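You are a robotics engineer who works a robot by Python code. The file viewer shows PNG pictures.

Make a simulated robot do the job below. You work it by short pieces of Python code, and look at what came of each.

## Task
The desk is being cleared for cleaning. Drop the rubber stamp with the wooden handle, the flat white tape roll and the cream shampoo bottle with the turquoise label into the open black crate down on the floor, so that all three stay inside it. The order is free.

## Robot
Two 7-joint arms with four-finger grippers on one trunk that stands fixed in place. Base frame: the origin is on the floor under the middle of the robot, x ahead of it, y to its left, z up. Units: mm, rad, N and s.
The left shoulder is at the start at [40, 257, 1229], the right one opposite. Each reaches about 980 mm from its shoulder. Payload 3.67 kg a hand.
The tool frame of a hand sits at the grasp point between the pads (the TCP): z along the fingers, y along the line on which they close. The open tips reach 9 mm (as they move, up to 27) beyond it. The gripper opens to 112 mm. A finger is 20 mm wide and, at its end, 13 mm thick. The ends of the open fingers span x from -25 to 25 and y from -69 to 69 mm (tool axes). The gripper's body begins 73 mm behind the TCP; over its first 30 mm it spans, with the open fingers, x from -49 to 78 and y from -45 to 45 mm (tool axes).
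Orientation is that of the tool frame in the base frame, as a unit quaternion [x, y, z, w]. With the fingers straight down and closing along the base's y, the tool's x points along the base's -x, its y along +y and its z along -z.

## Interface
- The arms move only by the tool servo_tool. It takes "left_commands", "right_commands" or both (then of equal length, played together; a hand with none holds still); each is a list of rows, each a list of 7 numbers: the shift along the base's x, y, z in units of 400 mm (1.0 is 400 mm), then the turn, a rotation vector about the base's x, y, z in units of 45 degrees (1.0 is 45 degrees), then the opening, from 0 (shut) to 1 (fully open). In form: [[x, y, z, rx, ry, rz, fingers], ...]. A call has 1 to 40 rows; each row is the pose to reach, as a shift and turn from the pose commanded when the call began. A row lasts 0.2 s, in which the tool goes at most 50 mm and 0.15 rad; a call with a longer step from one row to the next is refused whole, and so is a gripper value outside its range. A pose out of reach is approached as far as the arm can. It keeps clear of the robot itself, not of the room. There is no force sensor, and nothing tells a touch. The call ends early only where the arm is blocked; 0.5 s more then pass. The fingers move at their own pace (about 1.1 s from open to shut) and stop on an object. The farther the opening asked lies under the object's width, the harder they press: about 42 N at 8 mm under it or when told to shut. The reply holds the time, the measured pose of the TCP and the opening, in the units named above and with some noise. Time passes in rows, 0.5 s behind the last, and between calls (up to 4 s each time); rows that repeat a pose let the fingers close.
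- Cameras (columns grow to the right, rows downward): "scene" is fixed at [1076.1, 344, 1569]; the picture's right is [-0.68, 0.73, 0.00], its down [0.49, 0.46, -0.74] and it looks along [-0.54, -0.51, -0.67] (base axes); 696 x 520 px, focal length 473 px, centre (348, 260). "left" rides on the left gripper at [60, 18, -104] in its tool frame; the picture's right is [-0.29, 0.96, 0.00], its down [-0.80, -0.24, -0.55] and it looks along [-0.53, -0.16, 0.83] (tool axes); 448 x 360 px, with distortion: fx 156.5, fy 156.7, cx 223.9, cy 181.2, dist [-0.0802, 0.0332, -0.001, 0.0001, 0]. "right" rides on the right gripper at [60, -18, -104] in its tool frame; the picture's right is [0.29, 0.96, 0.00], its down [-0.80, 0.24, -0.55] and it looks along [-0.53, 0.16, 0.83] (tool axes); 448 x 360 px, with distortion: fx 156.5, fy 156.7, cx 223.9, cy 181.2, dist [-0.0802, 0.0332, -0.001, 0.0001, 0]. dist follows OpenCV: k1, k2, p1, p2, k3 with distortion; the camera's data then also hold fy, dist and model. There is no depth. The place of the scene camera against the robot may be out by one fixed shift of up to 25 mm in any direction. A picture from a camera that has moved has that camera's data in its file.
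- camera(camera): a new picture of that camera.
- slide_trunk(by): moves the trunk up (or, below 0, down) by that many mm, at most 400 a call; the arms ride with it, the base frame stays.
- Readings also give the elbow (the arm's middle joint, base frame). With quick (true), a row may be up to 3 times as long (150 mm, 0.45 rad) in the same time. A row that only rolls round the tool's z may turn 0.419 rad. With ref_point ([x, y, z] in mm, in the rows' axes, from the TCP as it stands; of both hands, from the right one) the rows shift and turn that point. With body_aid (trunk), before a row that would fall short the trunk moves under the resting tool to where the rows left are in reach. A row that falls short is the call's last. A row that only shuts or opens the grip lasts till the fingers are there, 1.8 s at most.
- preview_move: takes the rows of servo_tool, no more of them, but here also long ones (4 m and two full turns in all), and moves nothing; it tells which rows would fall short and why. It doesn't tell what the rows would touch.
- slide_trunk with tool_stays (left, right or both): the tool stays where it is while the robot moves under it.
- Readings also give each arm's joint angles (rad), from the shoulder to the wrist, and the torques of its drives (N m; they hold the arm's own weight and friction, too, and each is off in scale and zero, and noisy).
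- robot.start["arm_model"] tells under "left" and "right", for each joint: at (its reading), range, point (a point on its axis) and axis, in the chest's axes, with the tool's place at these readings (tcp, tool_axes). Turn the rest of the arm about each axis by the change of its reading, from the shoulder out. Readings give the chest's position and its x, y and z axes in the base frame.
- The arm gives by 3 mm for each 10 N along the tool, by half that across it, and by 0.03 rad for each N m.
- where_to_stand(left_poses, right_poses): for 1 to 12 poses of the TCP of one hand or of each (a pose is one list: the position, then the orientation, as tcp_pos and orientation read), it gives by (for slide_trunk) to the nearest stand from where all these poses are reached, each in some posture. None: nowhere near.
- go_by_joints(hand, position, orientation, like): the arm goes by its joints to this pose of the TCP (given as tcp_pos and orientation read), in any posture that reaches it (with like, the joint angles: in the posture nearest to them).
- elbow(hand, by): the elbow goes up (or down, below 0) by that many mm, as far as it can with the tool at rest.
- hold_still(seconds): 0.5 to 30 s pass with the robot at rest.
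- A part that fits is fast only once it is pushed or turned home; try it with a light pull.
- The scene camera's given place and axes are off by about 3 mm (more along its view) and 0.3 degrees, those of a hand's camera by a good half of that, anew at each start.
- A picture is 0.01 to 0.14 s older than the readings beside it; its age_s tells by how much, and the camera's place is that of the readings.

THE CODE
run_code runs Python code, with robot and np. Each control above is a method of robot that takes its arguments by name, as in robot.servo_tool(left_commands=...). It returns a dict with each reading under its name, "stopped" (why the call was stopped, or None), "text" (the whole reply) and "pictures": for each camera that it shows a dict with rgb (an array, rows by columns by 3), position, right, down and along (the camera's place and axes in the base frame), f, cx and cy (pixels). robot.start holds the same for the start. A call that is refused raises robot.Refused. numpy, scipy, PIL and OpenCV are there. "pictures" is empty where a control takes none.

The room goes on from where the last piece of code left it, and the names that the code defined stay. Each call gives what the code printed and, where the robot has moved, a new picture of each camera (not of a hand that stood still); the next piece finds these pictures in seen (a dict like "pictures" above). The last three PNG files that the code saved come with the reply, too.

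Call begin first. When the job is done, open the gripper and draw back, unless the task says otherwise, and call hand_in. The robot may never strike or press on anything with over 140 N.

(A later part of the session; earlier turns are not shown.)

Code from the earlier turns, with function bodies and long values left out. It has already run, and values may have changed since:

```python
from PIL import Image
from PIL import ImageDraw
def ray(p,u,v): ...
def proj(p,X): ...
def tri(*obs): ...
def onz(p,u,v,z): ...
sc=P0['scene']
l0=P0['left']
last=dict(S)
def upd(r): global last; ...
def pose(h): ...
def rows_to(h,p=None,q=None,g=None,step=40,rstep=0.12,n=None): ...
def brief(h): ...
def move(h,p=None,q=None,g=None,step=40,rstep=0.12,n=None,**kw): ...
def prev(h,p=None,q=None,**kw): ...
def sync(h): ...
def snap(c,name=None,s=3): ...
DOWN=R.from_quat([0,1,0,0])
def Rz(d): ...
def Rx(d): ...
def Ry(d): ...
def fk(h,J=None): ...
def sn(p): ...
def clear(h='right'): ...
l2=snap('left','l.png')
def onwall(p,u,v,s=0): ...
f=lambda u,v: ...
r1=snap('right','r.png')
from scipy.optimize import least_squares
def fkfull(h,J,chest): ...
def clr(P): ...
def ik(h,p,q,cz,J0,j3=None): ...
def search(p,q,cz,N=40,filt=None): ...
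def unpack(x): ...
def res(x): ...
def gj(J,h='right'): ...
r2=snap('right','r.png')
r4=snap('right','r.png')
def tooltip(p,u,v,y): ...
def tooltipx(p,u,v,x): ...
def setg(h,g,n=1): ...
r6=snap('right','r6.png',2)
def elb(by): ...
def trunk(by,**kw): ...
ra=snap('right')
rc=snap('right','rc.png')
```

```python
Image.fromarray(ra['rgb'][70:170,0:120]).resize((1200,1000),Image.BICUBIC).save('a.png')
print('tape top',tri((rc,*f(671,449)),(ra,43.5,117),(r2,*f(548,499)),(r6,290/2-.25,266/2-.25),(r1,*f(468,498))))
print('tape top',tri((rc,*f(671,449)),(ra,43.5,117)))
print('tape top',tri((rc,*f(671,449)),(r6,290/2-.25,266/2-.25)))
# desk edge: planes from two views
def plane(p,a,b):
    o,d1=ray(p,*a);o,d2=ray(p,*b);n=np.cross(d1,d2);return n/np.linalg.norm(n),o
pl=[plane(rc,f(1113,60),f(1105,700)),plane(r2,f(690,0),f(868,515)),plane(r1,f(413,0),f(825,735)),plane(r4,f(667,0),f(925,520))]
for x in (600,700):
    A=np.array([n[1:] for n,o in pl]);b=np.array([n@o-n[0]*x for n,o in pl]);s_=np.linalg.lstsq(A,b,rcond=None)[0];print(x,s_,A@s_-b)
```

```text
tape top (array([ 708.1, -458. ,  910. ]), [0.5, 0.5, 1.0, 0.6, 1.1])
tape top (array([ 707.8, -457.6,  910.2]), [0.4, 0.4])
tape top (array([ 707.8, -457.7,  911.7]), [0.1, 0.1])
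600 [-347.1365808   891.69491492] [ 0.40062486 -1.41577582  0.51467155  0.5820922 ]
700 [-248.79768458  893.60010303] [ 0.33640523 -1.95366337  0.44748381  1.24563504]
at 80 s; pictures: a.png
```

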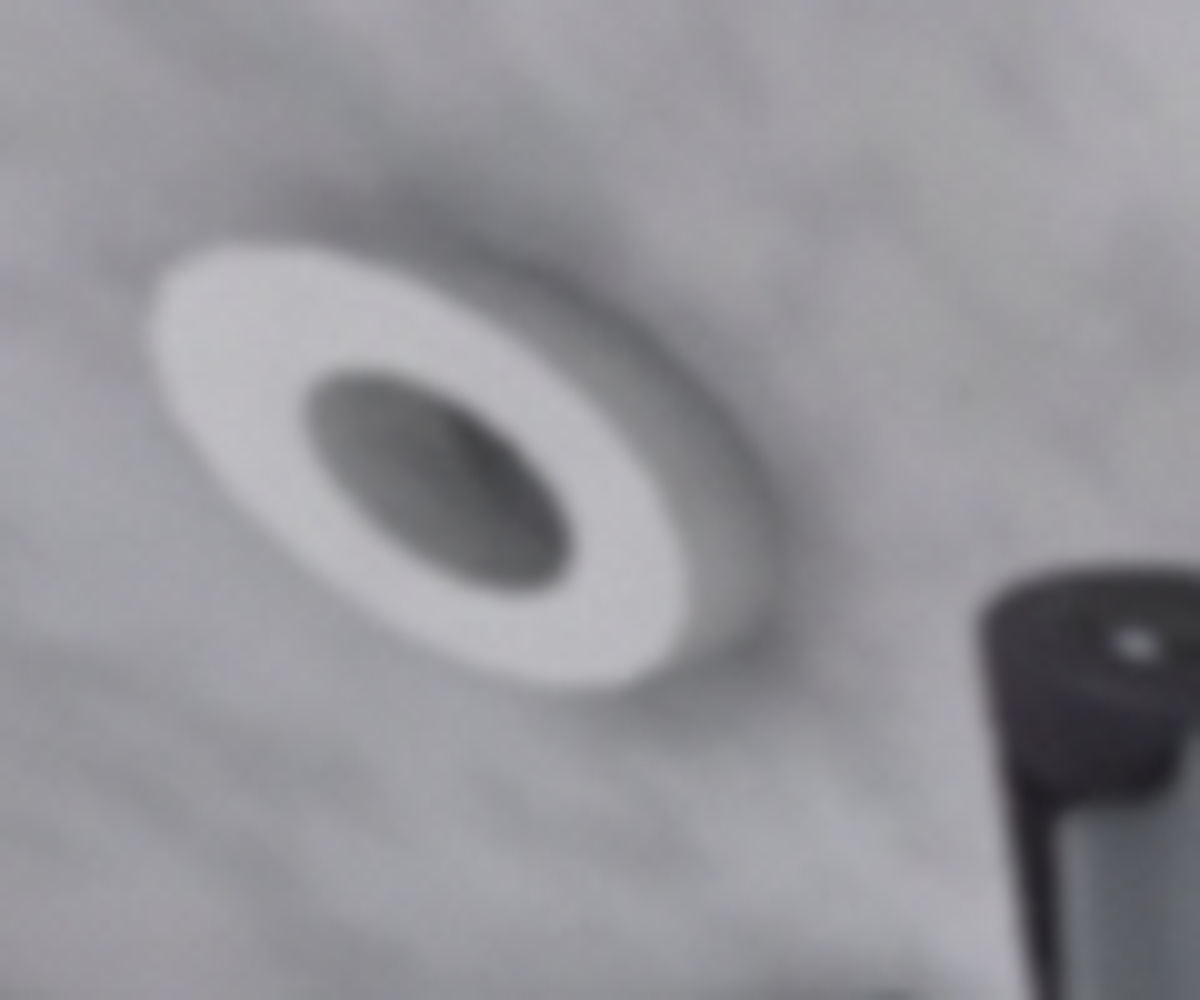

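```python
move('right',[708,-458,920],DOWN,step=15)
rd=snap('right','rd.png',2)
setg('right',0.3,2)
move('right',[708,-458,975],DOWN,step=20)
re=snap('right','re.png',2)
```

```text
right [708.7, -455.8, 920.5] [0.003, 1.0, 0.002, 0.001] open 83.4 elbow [313.0, -379.9, 1170.5] J [0.862, 0.365, -0.152, 0.723, 0.358, -1.581, -0.169] chest [5.5, 1.0, 1359.0] stop None
right [708.5, -456.1, 920.9] [0.001, 1.0, -0.002, 0.004] open 50.8 elbow [309.8, -376.9, 1168.4] J [0.857, 0.365, -0.155, 0.733, 0.354, -1.581, -0.166] chest [5.2, 1.0, 1359.0] stop None
right [708.5, -454.9, 976.5] [0.002, 1.0, -0.002, 0.004] open 50.8 elbow [307.6, -386.7, 1170.2] J [0.859, 0.387, -0.141, 0.864, 0.363, -1.71, -0.143] chest [5.4, 1.1, 1359.0] stop None
at 84 s; pictures: scene, right, rd.png, re.png
```

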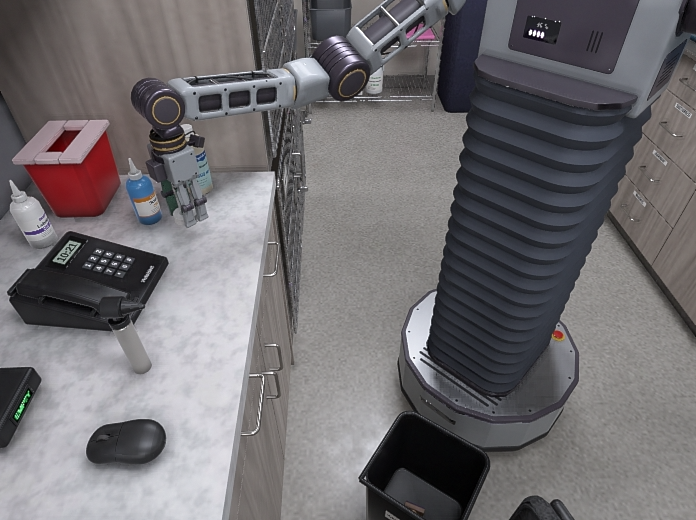

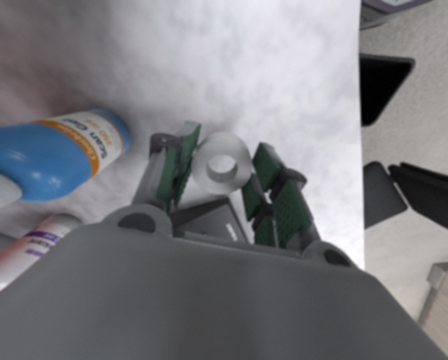

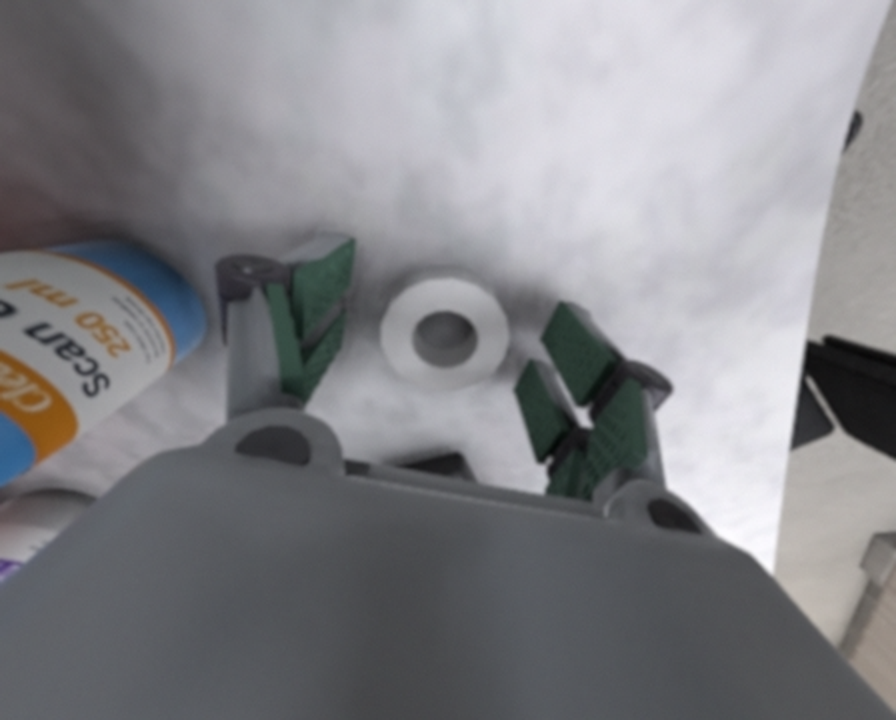

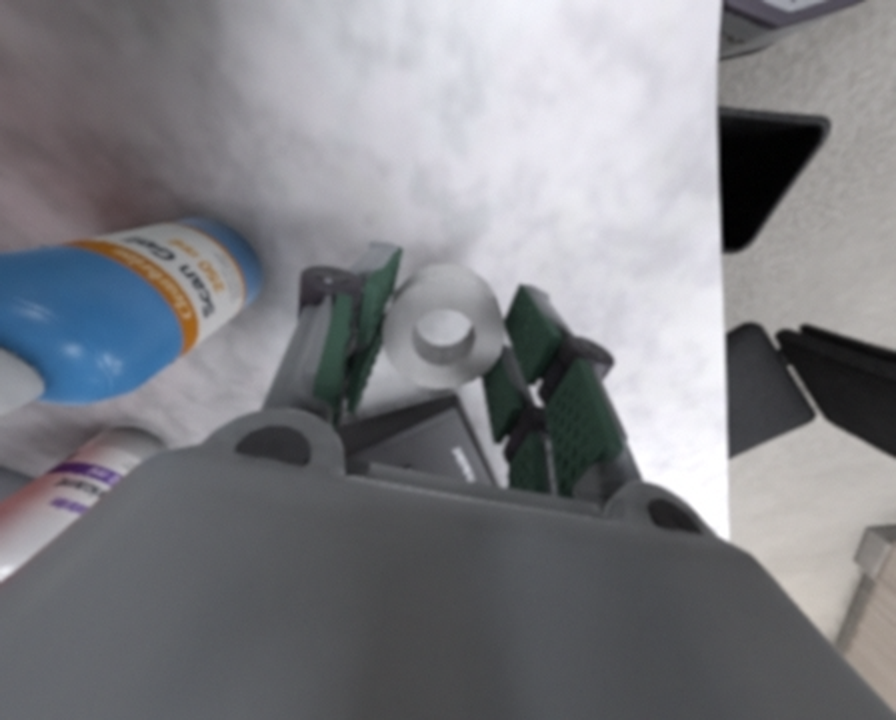

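```python
move('right',[650,-200,985],DOWN);clear()
move('right',[527,111,920],Rz(10)*DOWN)
elb(110);sync('right')
move('right',[527,111,940],Rz(10)*DOWN)
trunk(-250)
trunk(886-last['chest position'][2])
```

```text
right [650.2, -195.9, 985.7] [0.002, 1.0, -0.003, 0.004] open 50.8 elbow [270.1, -288.4, 1096.6] J [0.628, 0.113, -0.274, 1.361, 0.262, -1.93, 0.262] chest [5.0, 2.5, 1358.5] stop None
axis dist to cabinet (upper, fore, hand): [295, 288, 430] elbow sn [ 94. 280.] wrist [ 645. -193. 1210.]
right [527.8, 112.6, 920.3] [-0.086, 0.996, 0.002, 0.003] open 50.8 elbow [240.8, -167.1, 1082.0] J [0.555, -0.194, -0.745, 1.281, 0.248, -1.798, 0.623] chest [5.7, 4.2, 1356.0] stop None
right [527.7, 112.9, 920.3] [-0.085, 0.996, 0.002, 0.002] open 50.8 elbow [354.5, -253.0, 1196.8] J [1.082, 0.075, -1.475, 1.281, 1.082, -1.473, 1.035] chest [5.6, 3.5, 1358.1] stop None
[]
right [526.1, 110.7, 940.0] [-0.089, 0.996, -0.003, 0.001] open 50.8 elbow [357.0, -254.8, 1198.1] J [1.101, 0.084, -1.459, 1.314, 1.093, -1.518, 1.038] chest [5.3, 3.3, 1358.1] stop None
right [526.7, 110.4, 690.8] [-0.09, 0.996, -0.003, 0.001] open 50.8 elbow [356.5, -253.8, 954.2] J [1.105, 0.082, -1.463, 1.307, 1.098, -1.513, 1.037] chest [3.1, 1.5, 1106.9] stop None
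[369.6, 381.1, 1098.2] [-227.0, 287.0] []
right [527.2, 109.5, 470.5] [-0.09, 0.996, -0.004, 0.002] open 50.8 elbow [357.8, -251.6, 731.2] J [1.105, 0.082, -1.464, 1.307, 1.098, -1.513, 1.037] chest [3.3, 2.0, 887.6] stop None
[369.7, 380.6, 876.3] [-6.0, 507.0] []
at 98 s; pictures: scene, right, left
```

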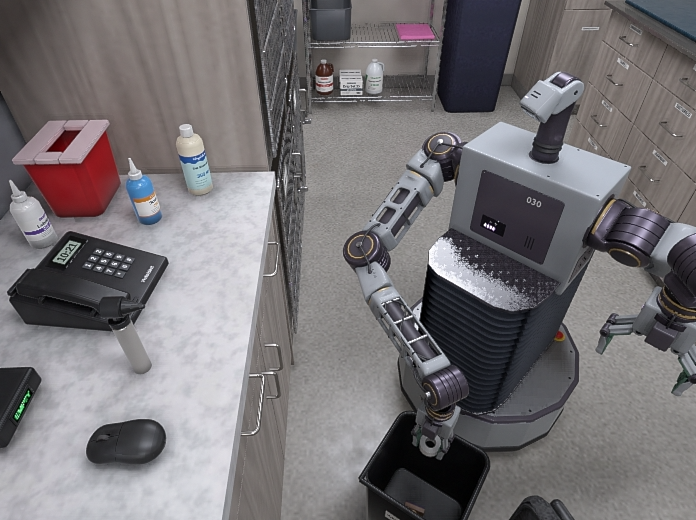

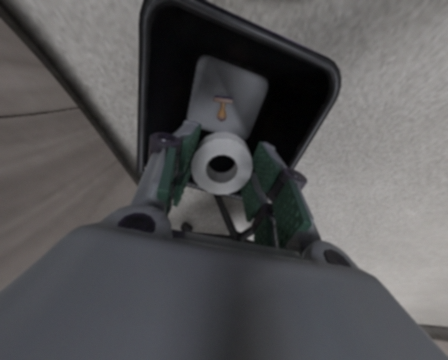

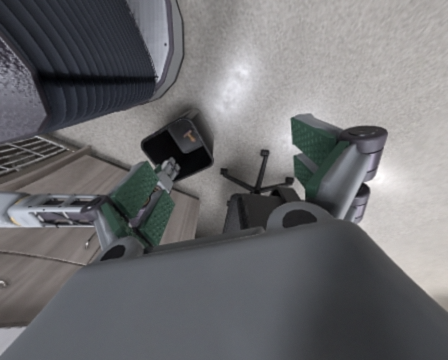

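```python
move('right',[537,88,420],Rz(10)*DOWN,step=30)
move('right',[537,88,245],step=30)
setg('right',0.64,3)
rf=snap('right','r.png',2)
move('right',[537,88,400],step=35)
move('right',[530,111,460],step=35)
rg_=snap('right','r2.png',3)
```

```text
right [536.5, 88.0, 418.6] [-0.085, 0.996, 0.003, -0.002] open 50.8 elbow [348.8, -260.6, 715.4] J [1.044, 0.105, -1.48, 1.239, 1.065, -1.428, 0.977] chest [3.4, 1.9, 887.6] stop None
right [535.9, 86.9, 242.8] [-0.085, 0.996, 0.001, 0.0] open 50.8 elbow [301.5, -175.7, 659.3] J [0.857, -0.14, -1.539, 0.653, 1.0, -1.103, 0.747] chest [3.3, 3.0, 884.3] stop None
right [535.0, 88.6, 243.9] [-0.085, 0.996, 0.001, 0.0] open 71.7 elbow [300.8, -173.4, 662.8] J [0.857, -0.145, -1.539, 0.646, 1.002, -1.103, 0.744] chest [3.3, 3.0, 884.3] stop None
right [535.4, 88.0, 398.5] [-0.085, 0.996, 0.001, 0.0] open 71.3 elbow [341.6, -257.2, 705.7] J [1.026, 0.091, -1.491, 1.204, 1.052, -1.4, 0.965] chest [3.5, 2.8, 884.4] stop None
right [527.8, 110.5, 459.6] [-0.085, 0.996, 0.001, 0.0] open 71.3 elbow [355.8, -252.9, 727.1] J [1.094, 0.075, -1.459, 1.285, 1.094, -1.499, 1.028] chest [3.2, 1.9, 883.8] stop None
at 104 s; pictures: scene, right, r.png, r2.png
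```

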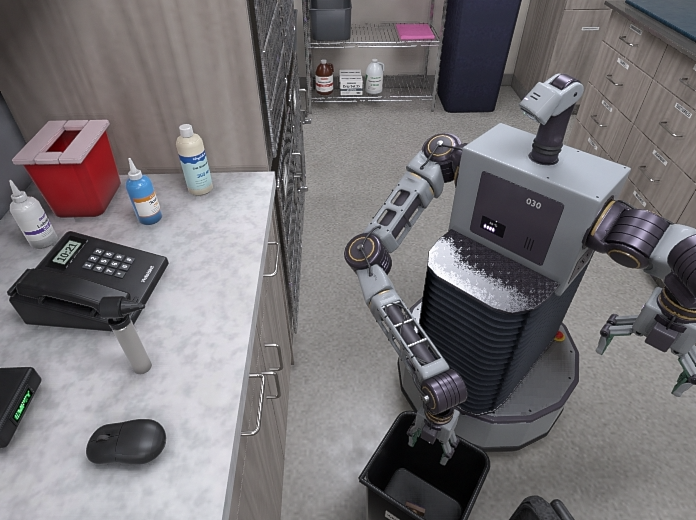

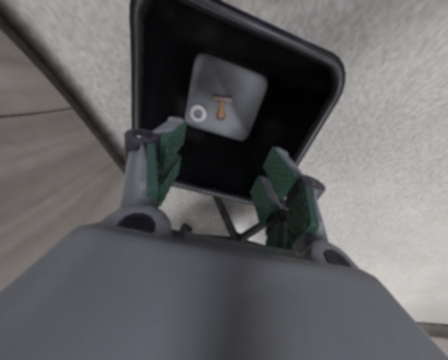

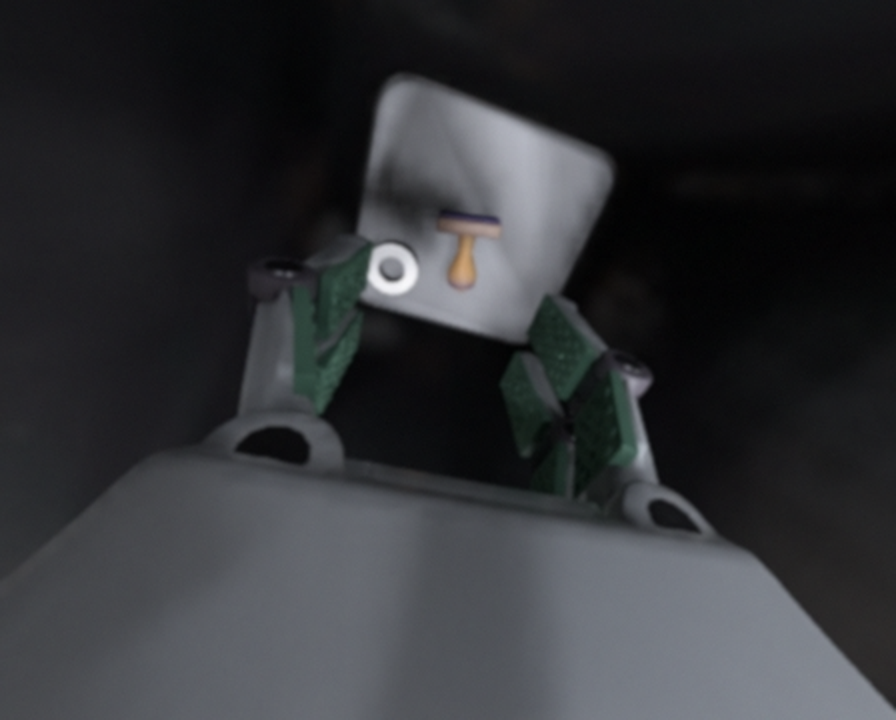

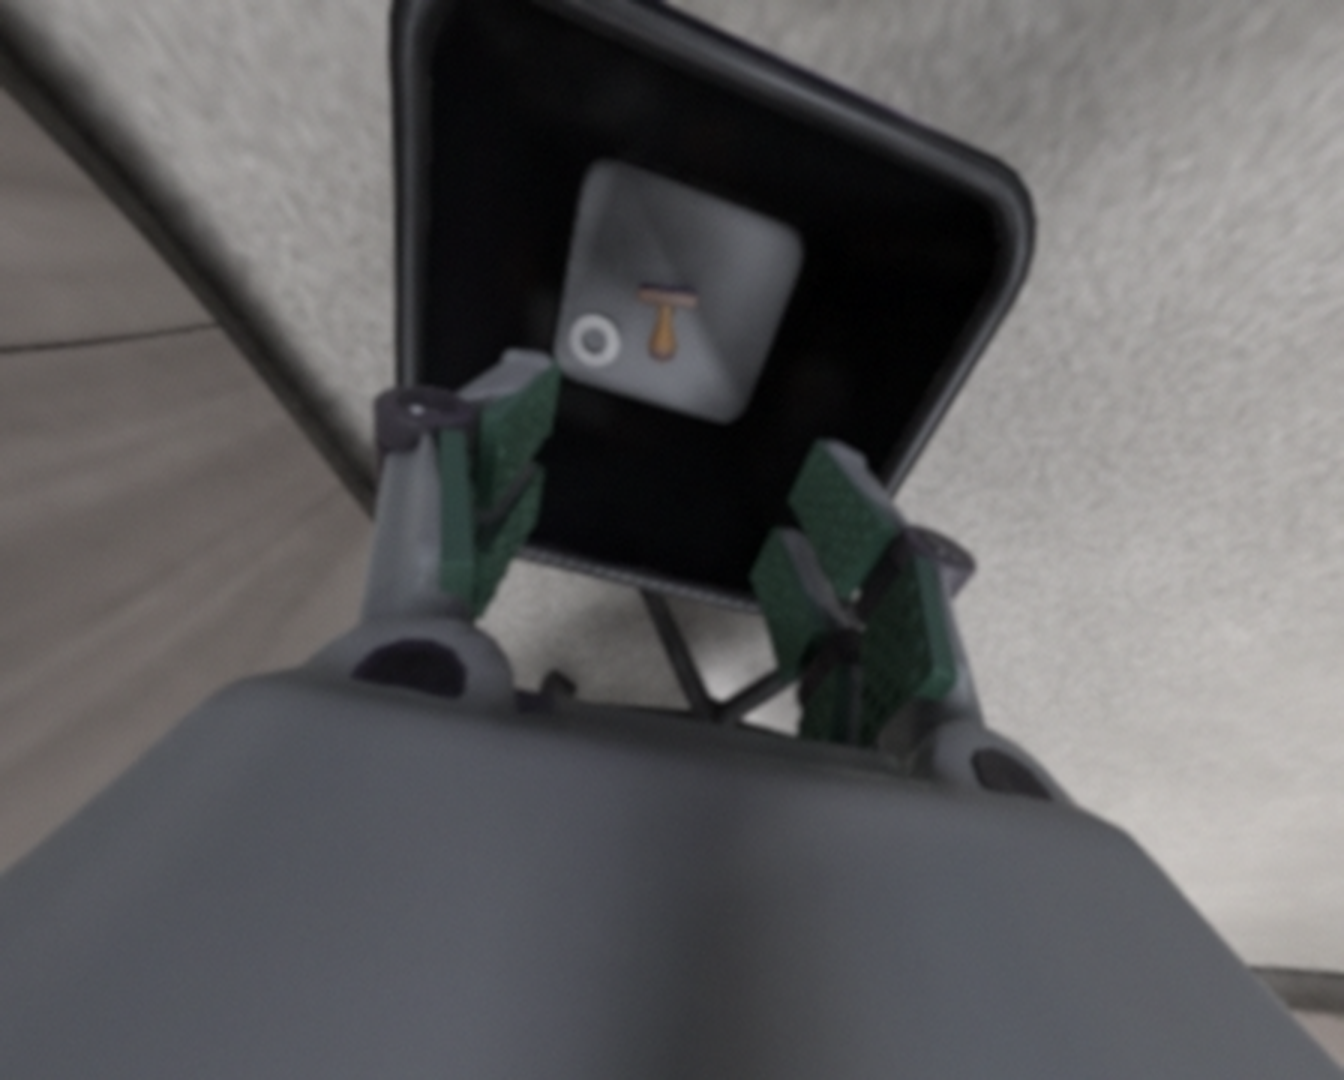

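```python
trunk(300);trunk(1360-last['chest position'][2])
sync('right');move('right',[560,20,945],Rz(5)*DOWN)
elb(-140);sync('right')
move('right',[660,-200,1000],DOWN,g=0.8);clear()
# bottle axis from silhouettes
def sil(p,l1,l2):
    n1,o=plane(p,*l1);n2,o=plane(p,*l2);return [(n1,o),(n2,o)]
obs=sil(r1,(f(60,183),f(200,207)),(f(100,348),f(260,322)))+sil(sc,((177,143),(187,186)),((204,142),(212.5,183)))[:0]+sil(l2,(f(610,120),f(665,107)),(f(620,166),f(672,151)))+[plane(r2,f(10,193),f(230,218))]
def rr(x): return [abs(n@(np.array([x[0],x[1],960])-o))-x[2] for n,o in obs]
s_=least_squares(rr,[585,-610,30]);print(s_.x,s_.fun,sn(s_.x))
for hd in (-80,-90):
  for th in (35,45):
    for j3 in (0,0.5):
        J0,e,P=ik('right',np.array([585,-612,1010]),Rz(hd)*Ry(-th)*DOWN,1360,np.array([.5,.2,0,1.3,-.6,-1.5,1.]),j3);print(hd,th,J0.round(2),round(e,1),P[3].round(),clr(P))
```

```text
right [528.0, 111.7, 758.1] [-0.085, 0.996, 0.001, 0.0] open 71.3 elbow [357.9, -249.5, 1025.3] J [1.094, 0.077, -1.461, 1.288, 1.096, -1.497, 1.031] chest [5.8, 2.6, 1181.6] stop None
[369.8, 382.2, 1174.6] [-306.0, 207.0] []
right [529.5, 111.9, 936.7] [-0.085, 0.996, 0.001, 0.0] open 71.3 elbow [357.2, -252.4, 1205.3] J [1.094, 0.079, -1.464, 1.292, 1.098, -1.496, 1.033] chest [6.8, 3.4, 1361.6] stop None
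[370.4, 382.3, 1353.1] [-485.0, 29.0] []
right [558.6, 19.1, 946.8] [-0.045, 0.999, 0.003, 0.001] open 71.3 elbow [349.1, -324.0, 1210.7] J [1.094, 0.29, -1.419, 1.417, 1.121, -1.497, 1.018] chest [5.9, 2.0, 1363.0] stop None
right [558.6, 19.6, 946.4] [-0.044, 0.999, 0.004, -0.001] open 71.3 elbow [230.8, -202.0, 1074.8] J [0.503, -0.113, -0.559, 1.412, 0.188, -1.887, 0.515] chest [5.0, 3.6, 1363.2] stop None
[]
right [660.4, -200.7, 1000.5] [-0.001, 1.0, -0.002, 0.001] open 89.0 elbow [280.3, -297.4, 1112.4] J [0.675, 0.141, -0.307, 1.321, 0.316, -1.929, 0.272] chest [5.7, 1.1, 1364.6] stop None
axis dist to cabinet (upper, fore, hand): [281, 276, 432] elbow sn [ 96. 264.] wrist [ 657. -198. 1225.]
[ 597.62062115 -635.714766     31.37690759] [ 4.72046354 -1.12978768 -4.71309038  3.63957151 -2.51715703] [  75.59385513 -199.64126683]
-80 35 [ 0.36  0.59  0.    1.49 -0.02 -1.69  1.22] 0.0 [ 174. -451. 1101.] [231, 122, 69, 83]
-80 35 [ 0.5   0.07  0.5   1.49 -0.64 -1.53  0.77] 0.0 [ 234. -294. 1069.] [306, 200, 135, 83]
-80 45 [ 0.32  0.53  0.    1.52 -0.25 -1.63  1.23] 0.0 [ 166. -432. 1084.] [250, 144, 94, 83]
-80 45 [ 0.46 -0.01  0.5   1.52 -0.81 -1.38  0.81] 0.0 [ 222. -268. 1059.] [334, 229, 157, 83]
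-90 35 [ 0.44  0.54  0.    1.4  -0.11 -1.76  1.33] 0.0 [ 197. -435. 1102.] [225, 115, 79, 83]
-90 35 [ 0.56  0.06  0.5   1.4  -0.74 -1.58  0.93] 0.0 [ 251. -293. 1081.] [297, 197, 148, 83]
-90 45 [ 0.41  0.47  0.    1.42 -0.35 -1.71  1.33] 0.0 [ 194. -414. 1087.] [243, 136, 105, 83]
-90 45 [ 0.53 -0.    0.5   1.42 -0.93 -1.45  0.98] 0.0 [ 243. -269. 1073.] [322, 225, 171, 83]
at 116 s; pictures: scene, right, left
```

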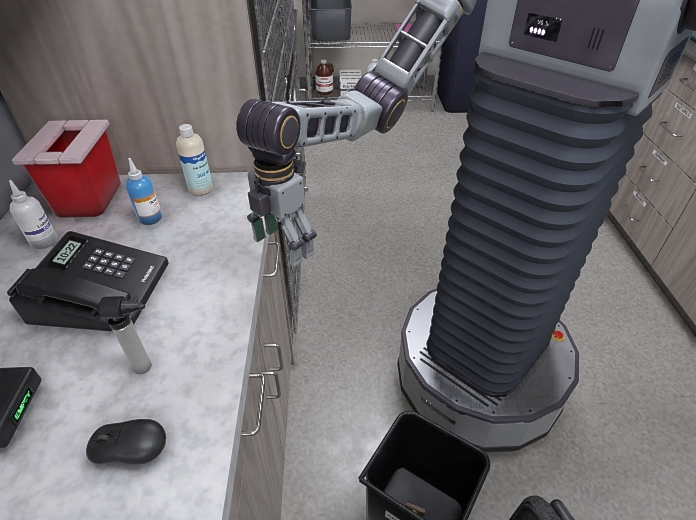

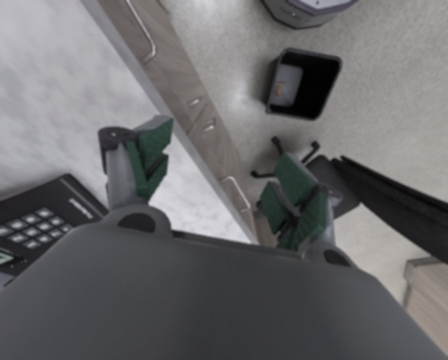

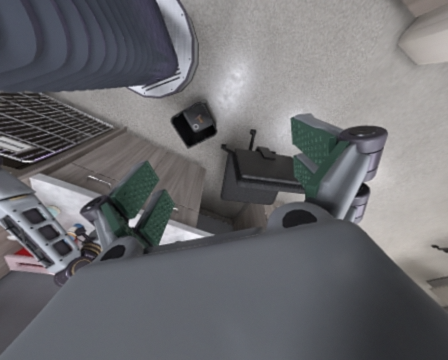

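```python
QB=Rz(-90)*Ry(-45)*DOWN
sync('right')
prev('right',[640,-380,1070],QB)
move('right',[640,-380,1070],QB);clear()
b1=snap('right','b1.png')
```

```text
every row is in reach
right [640.1, -380.3, 1068.6] [0.654, 0.652, -0.272, 0.27] open 89.0 elbow [263.1, -301.4, 1098.1] J [0.609, 0.152, -0.239, 1.422, -0.586, -2.018, 1.424] chest [5.6, 0.9, 1364.4] stop None
axis dist to cabinet (upper, fore, hand): [283, 271, 285] elbow sn [ 79. 272.] wrist [ 637. -222. 1229.]
at 120 s; pictures: scene, right, b1.png
```

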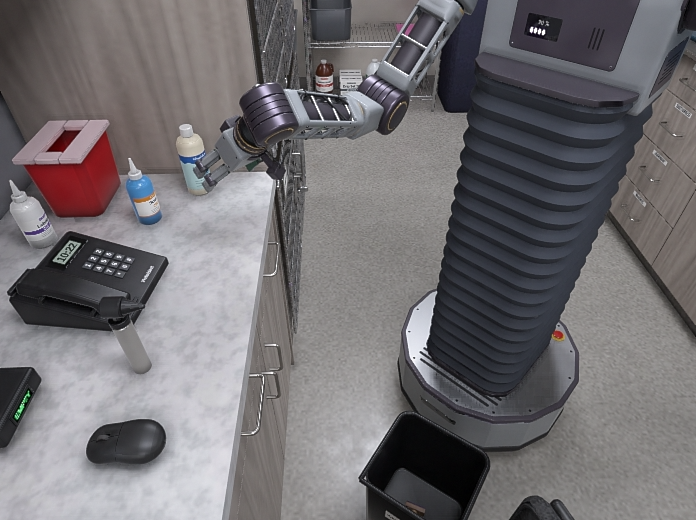

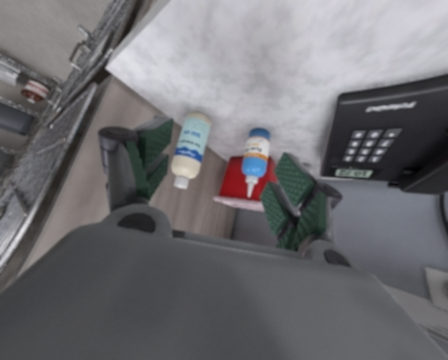

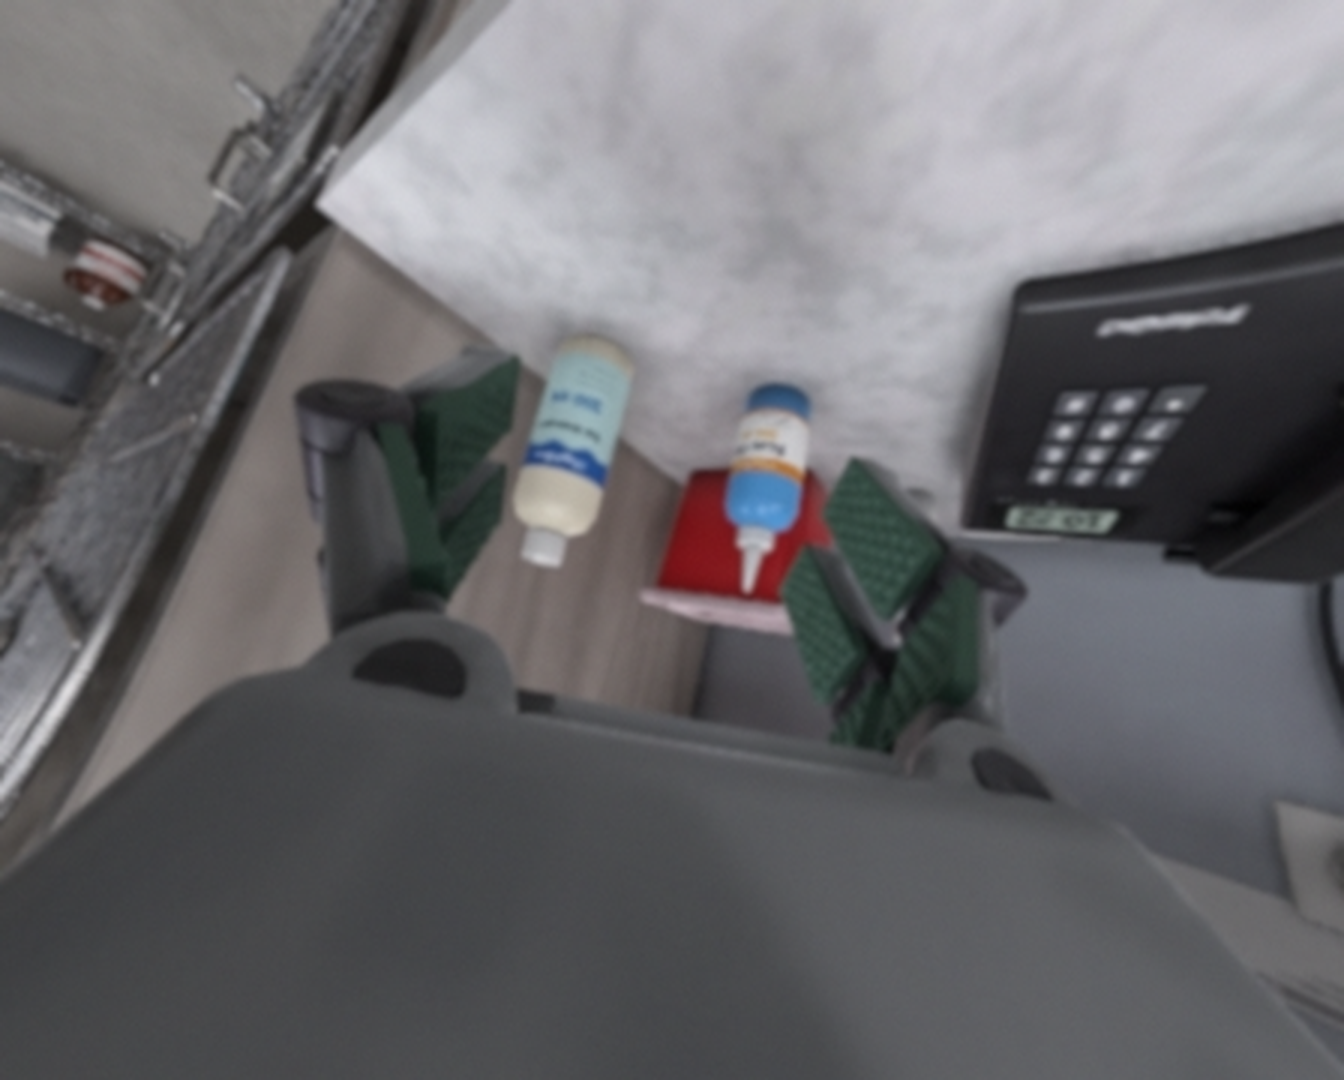

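```python
print('wall line',[sn(onz(b1,*f(u,v),892)).round() for u,v in [(318,207),(430,295),(530,370),(680,483)]])
move('right',[598,-490,1060],QB,step=30);clear()
b2=snap('right','b2.png')
```

```text
wall line [array([15.,  6.]), array([ 12., -69.]), array([  11., -165.]), array([  10., -421.])]
right [598.0, -490.0, 1060.1] [0.653, 0.653, -0.272, 0.271] open 89.0 elbow [223.7, -296.5, 1067.8] J [0.463, 0.115, 0.08, 1.567, -0.744, -1.834, 1.175] chest [5.3, 0.6, 1364.2] stop None
axis dist to cabinet (upper, fore, hand): [307, 233, 177] elbow sn [ 52. 303.] wrist [ 595. -333. 1219.]
at 121 s; pictures: scene, right, b2.png
```

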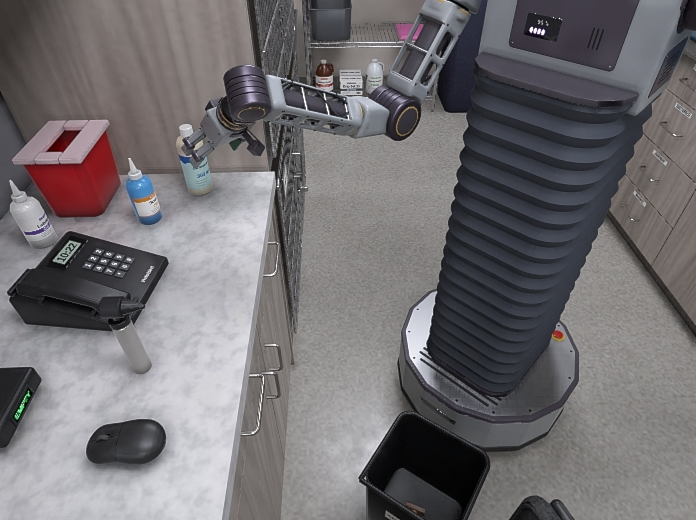

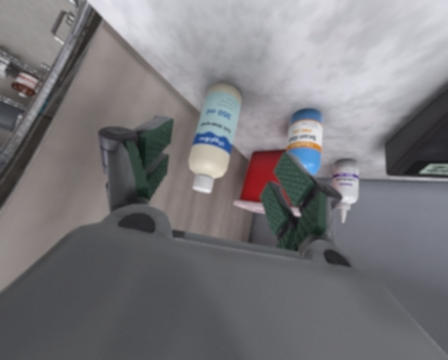

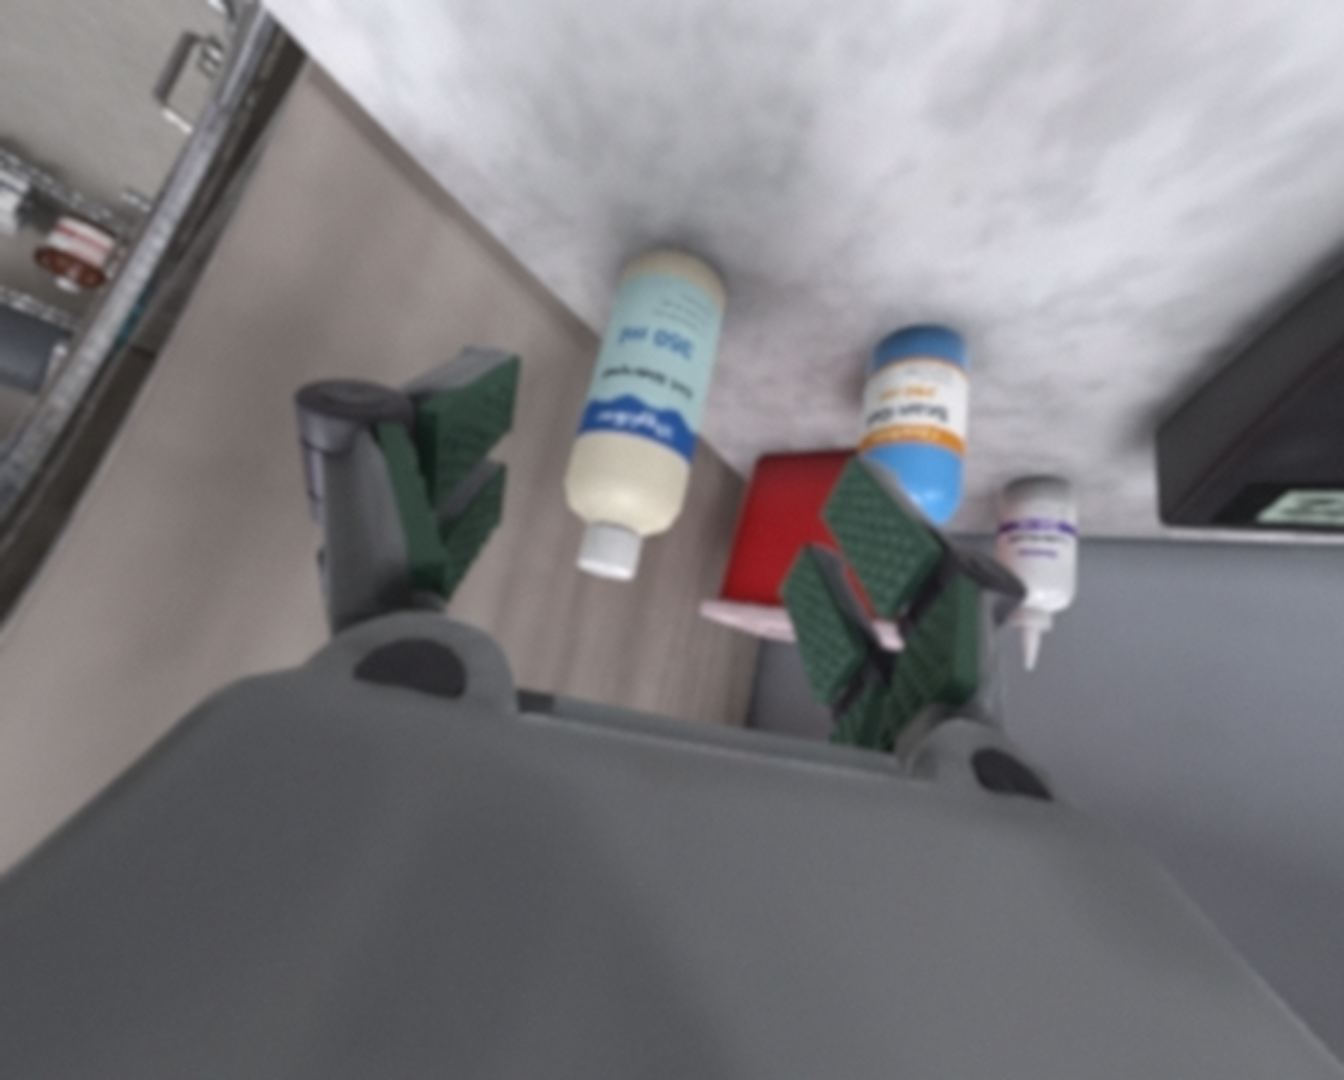

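```python
print('cap',tri((b1,*f(541,562)),(b2,*f(606,573))))
print('cap',tri((b1,*f(541,562)),(b2,*f(606,573)),(l0,*f(85,768)),(l2,*f(580,153))))
edges=[(b1,(553,355),(517,495)),(b1,(634,370),(597,515)),(b2,(617,290),(569,475)),(b2,(724,305),(683,500)),(r1,(60,183),(200,207)),(r1,(100,348),(260,322)),(r2,(10,193),(230,218)),(r2,(200,0),(240,40))]
pts=[(p,f(*a)) for p,a,b in edges]+[(p,f(*b)) for p,a,b in edges]
def rr(x):
    out=[]
    for p,uv in pts[:7]+pts[8:15]:
        o,d=ray(p,*uv);h=d[:2]/np.linalg.norm(d[:2]);v=x[:2]-o[:2];out.append(abs(h[0]*v[1]-h[1]*v[0])-x[2])
    return out
s_=least_squares(rr,[585,-610,30]);print(s_.x,s_.fun.round(1),sn(s_.x))
print('base front',onz(b2,*f(676,250),892),onz(b1,*f(596,336),892),onz(r2,*f(305,165),892),onz(r1,*f(298,290),892))
print('wall line',[sn(onz(b2,*f(u,v),892)).round() for u,v in [(265,5),(400,145),(595,332),(745,480)]])
print('shoulder z',[ (lambda o,d:(o+d*((s_.x[1]-o[1])/d[1])).round())(*ray(b2,*f(*uv))) for uv in [(568,485),(680,510)]])
```

```text
cap (array([ 587.1, -603. , 1061.1]), [0.1, 0.1])
cap (array([ 587.3, -606. , 1061.7]), [1.1, 0.9, 3.3, 5.1])
[ 586.53629953 -610.3196962    30.75844981] [ 2.8 -0.4  0.9 -0.4  0.  -1.2  2.4 -1.6 -0.2 -1.5  0.1 -0.6 -1.6  1.4] [  85.7130822  -173.84644178]
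base front [ 581.1 -578.2  892. ] [ 584.  -578.6  892. ] [ 592.3 -582.8  892. ] [ 591.5 -584.9  892. ]
wall line [array([13.,  1.]), array([ 12., -46.]), array([  13., -184.]), array([  10., -442.])]
shoulder z [array([ 558., -610., 1021.]), array([ 617., -610., 1019.])]
at 121 s; pictures: none, as the robot has not moved
```

```python
move('right',[588,-545,1000],QB,g=0.75,step=25);clear()
b3=snap('right','b3.png')
im=Image.open('b3.png');d=ImageDraw.Draw(im)
for z in (892,950,1020,1062):
    r_=30 if z<1030 else 13
    d.line([tuple(proj(b3,[587+r_*np.cos(a),-609+r_*np.sin(a),z])*3+1) for a in np.linspace(0,2*np.pi,40)],fill='red')
im.save('b3.png')
```

```text
right [588.1, -543.8, 999.0] [0.654, 0.653, -0.271, 0.271] open 84.3 elbow [201.9, -318.1, 1054.4] J [0.394, 0.157, 0.159, 1.492, -0.688, -1.682, 1.213] chest [4.2, -0.3, 1364.3] stop None
axis dist to cabinet (upper, fore, hand): [307, 192, 131] elbow sn [ 23. 306.] wrist [ 584. -387. 1159.]
at 123 s; pictures: scene, right, b3.png
```

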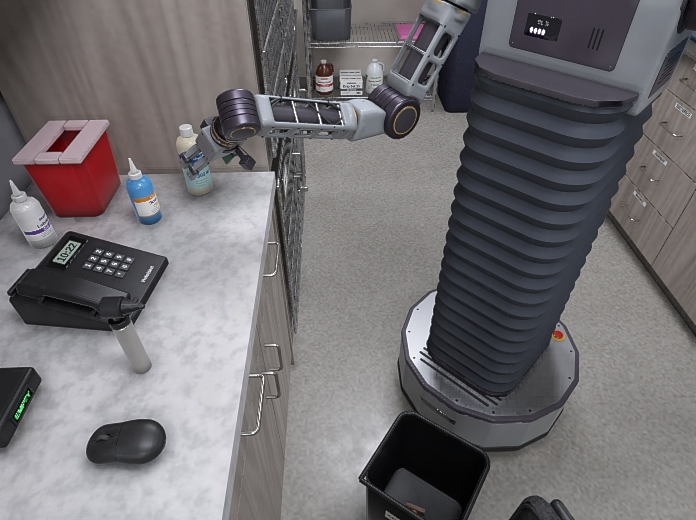

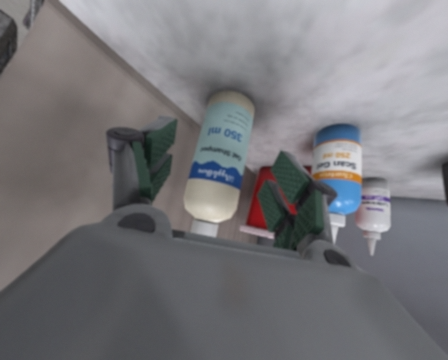

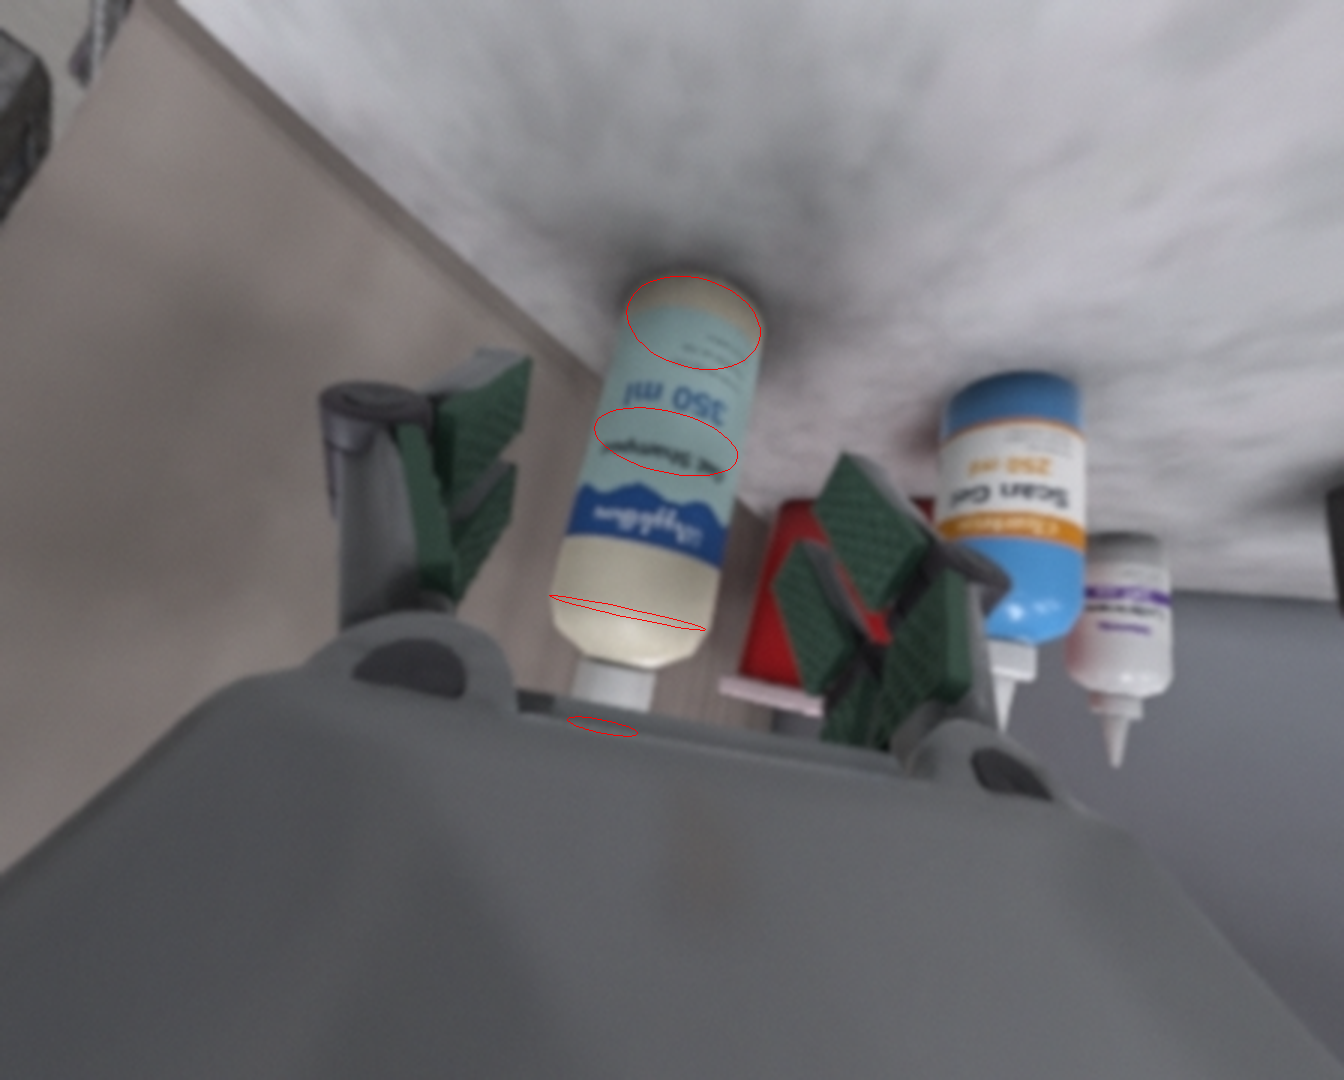

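```python
move('right',[588.5,-603,993],QB,step=12);clear()
b4=snap('right','b4.png',2)
s4=snap('scene');Image.fromarray(s4['rgb'][80:230,110:310]).resize((1000,750),Image.LANCZOS).save('s.png')
```

```text
right [587.2, -603.5, 992.8] [0.654, 0.653, -0.271, 0.271] open 84.3 elbow [202.7, -339.9, 1065.9] J [0.415, 0.222, 0.225, 1.414, -0.639, -1.6, 1.18] chest [4.2, -0.7, 1364.3] stop None
axis dist to cabinet (upper, fore, hand): [286, 147, 89] elbow sn [  8. 286.] wrist [ 583. -445. 1153.]
at 124 s; pictures: scene, right, b4.png, s.png
```

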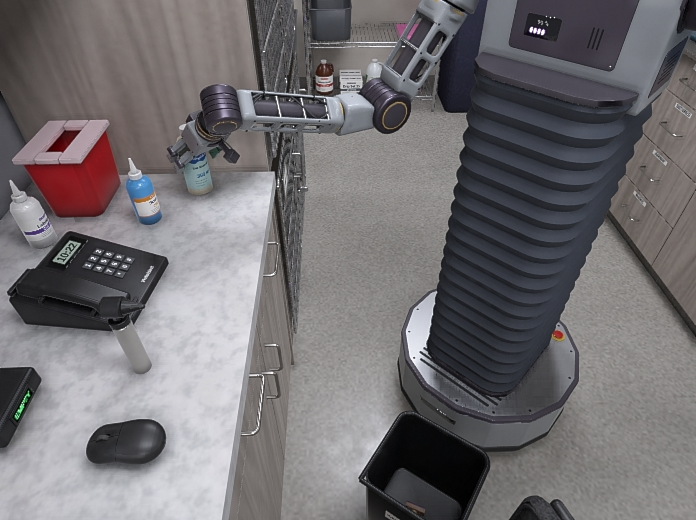

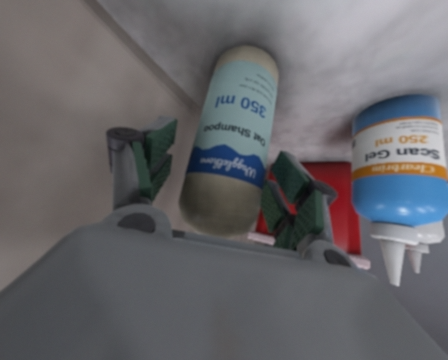

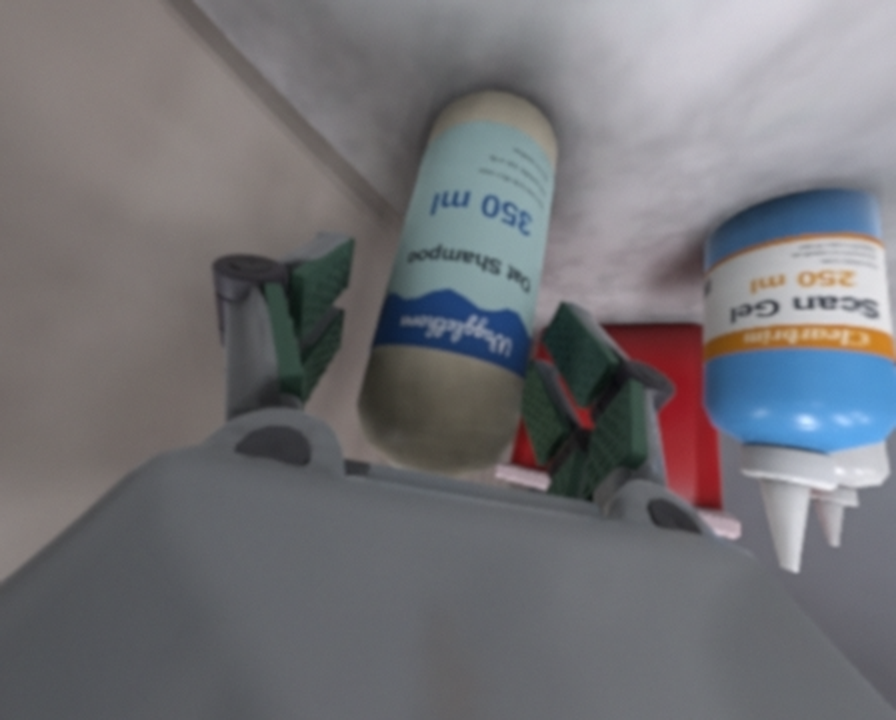

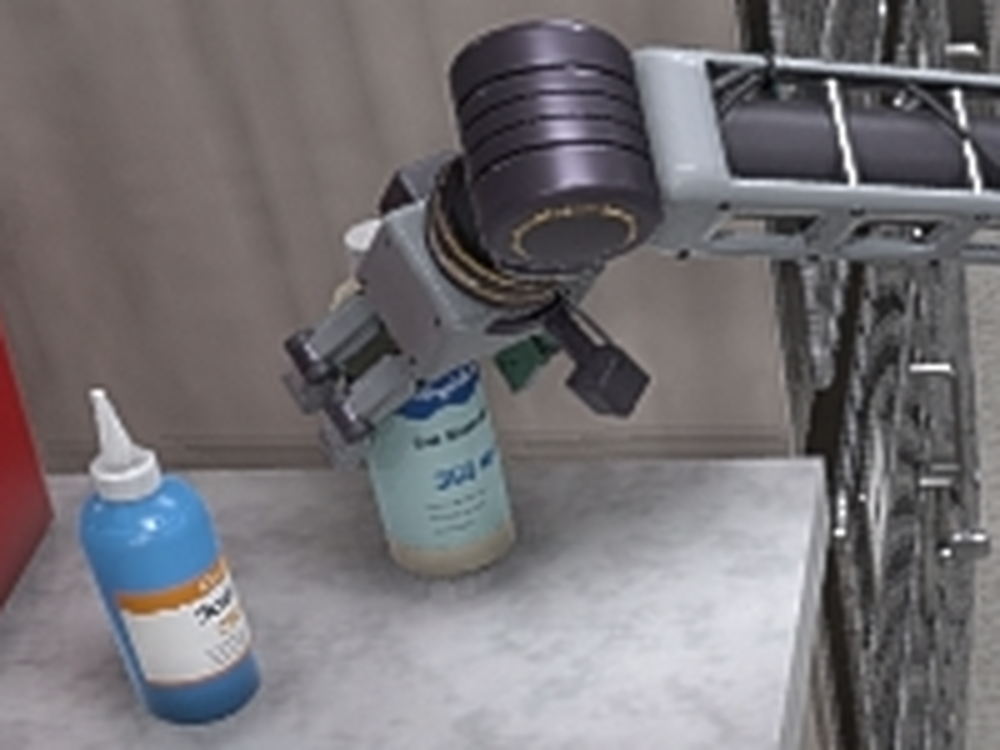

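```python
move('right',[591,-603,993],QB)
setg('right',0.4,3)
move('right',[592,-600,1025],QB,step=12)
b5=snap('right','b5.png',2)
move('right',[610,-480,1060],QB,step=25);clear()
```

```text
right [590.2, -601.6, 990.8] [0.653, 0.653, -0.271, 0.271] open 84.3 elbow [210.6, -339.3, 1066.4] J [0.424, 0.222, 0.223, 1.401, -0.642, -1.597, 1.183] chest [4.2, -0.5, 1364.3] stop None
right [591.0, -602.7, 992.8] [0.653, 0.653, -0.272, 0.271] open 59.2 elbow [210.2, -342.8, 1069.3] J [0.426, 0.222, 0.222, 1.4, -0.642, -1.597, 1.183] chest [4.1, -0.4, 1364.3] stop None
right [591.4, -599.7, 1023.2] [0.653, 0.653, -0.271, 0.27] open 59.2 elbow [216.5, -340.4, 1071.5] J [0.449, 0.223, 0.22, 1.447, -0.648, -1.653, 1.14] chest [4.6, -0.8, 1364.3] stop None
right [609.5, -479.4, 1058.9] [0.653, 0.653, -0.272, 0.271] open 59.2 elbow [232.5, -294.3, 1069.4] J [0.49, 0.096, 0.068, 1.529, -0.759, -1.833, 1.192] chest [5.4, 0.7, 1365.4] stop None
axis dist to cabinet (upper, fore, hand): [308, 243, 193] elbow sn [ 63. 302.] wrist [ 606. -321. 1219.]
at 129 s; pictures: scene, right, b5.png
```

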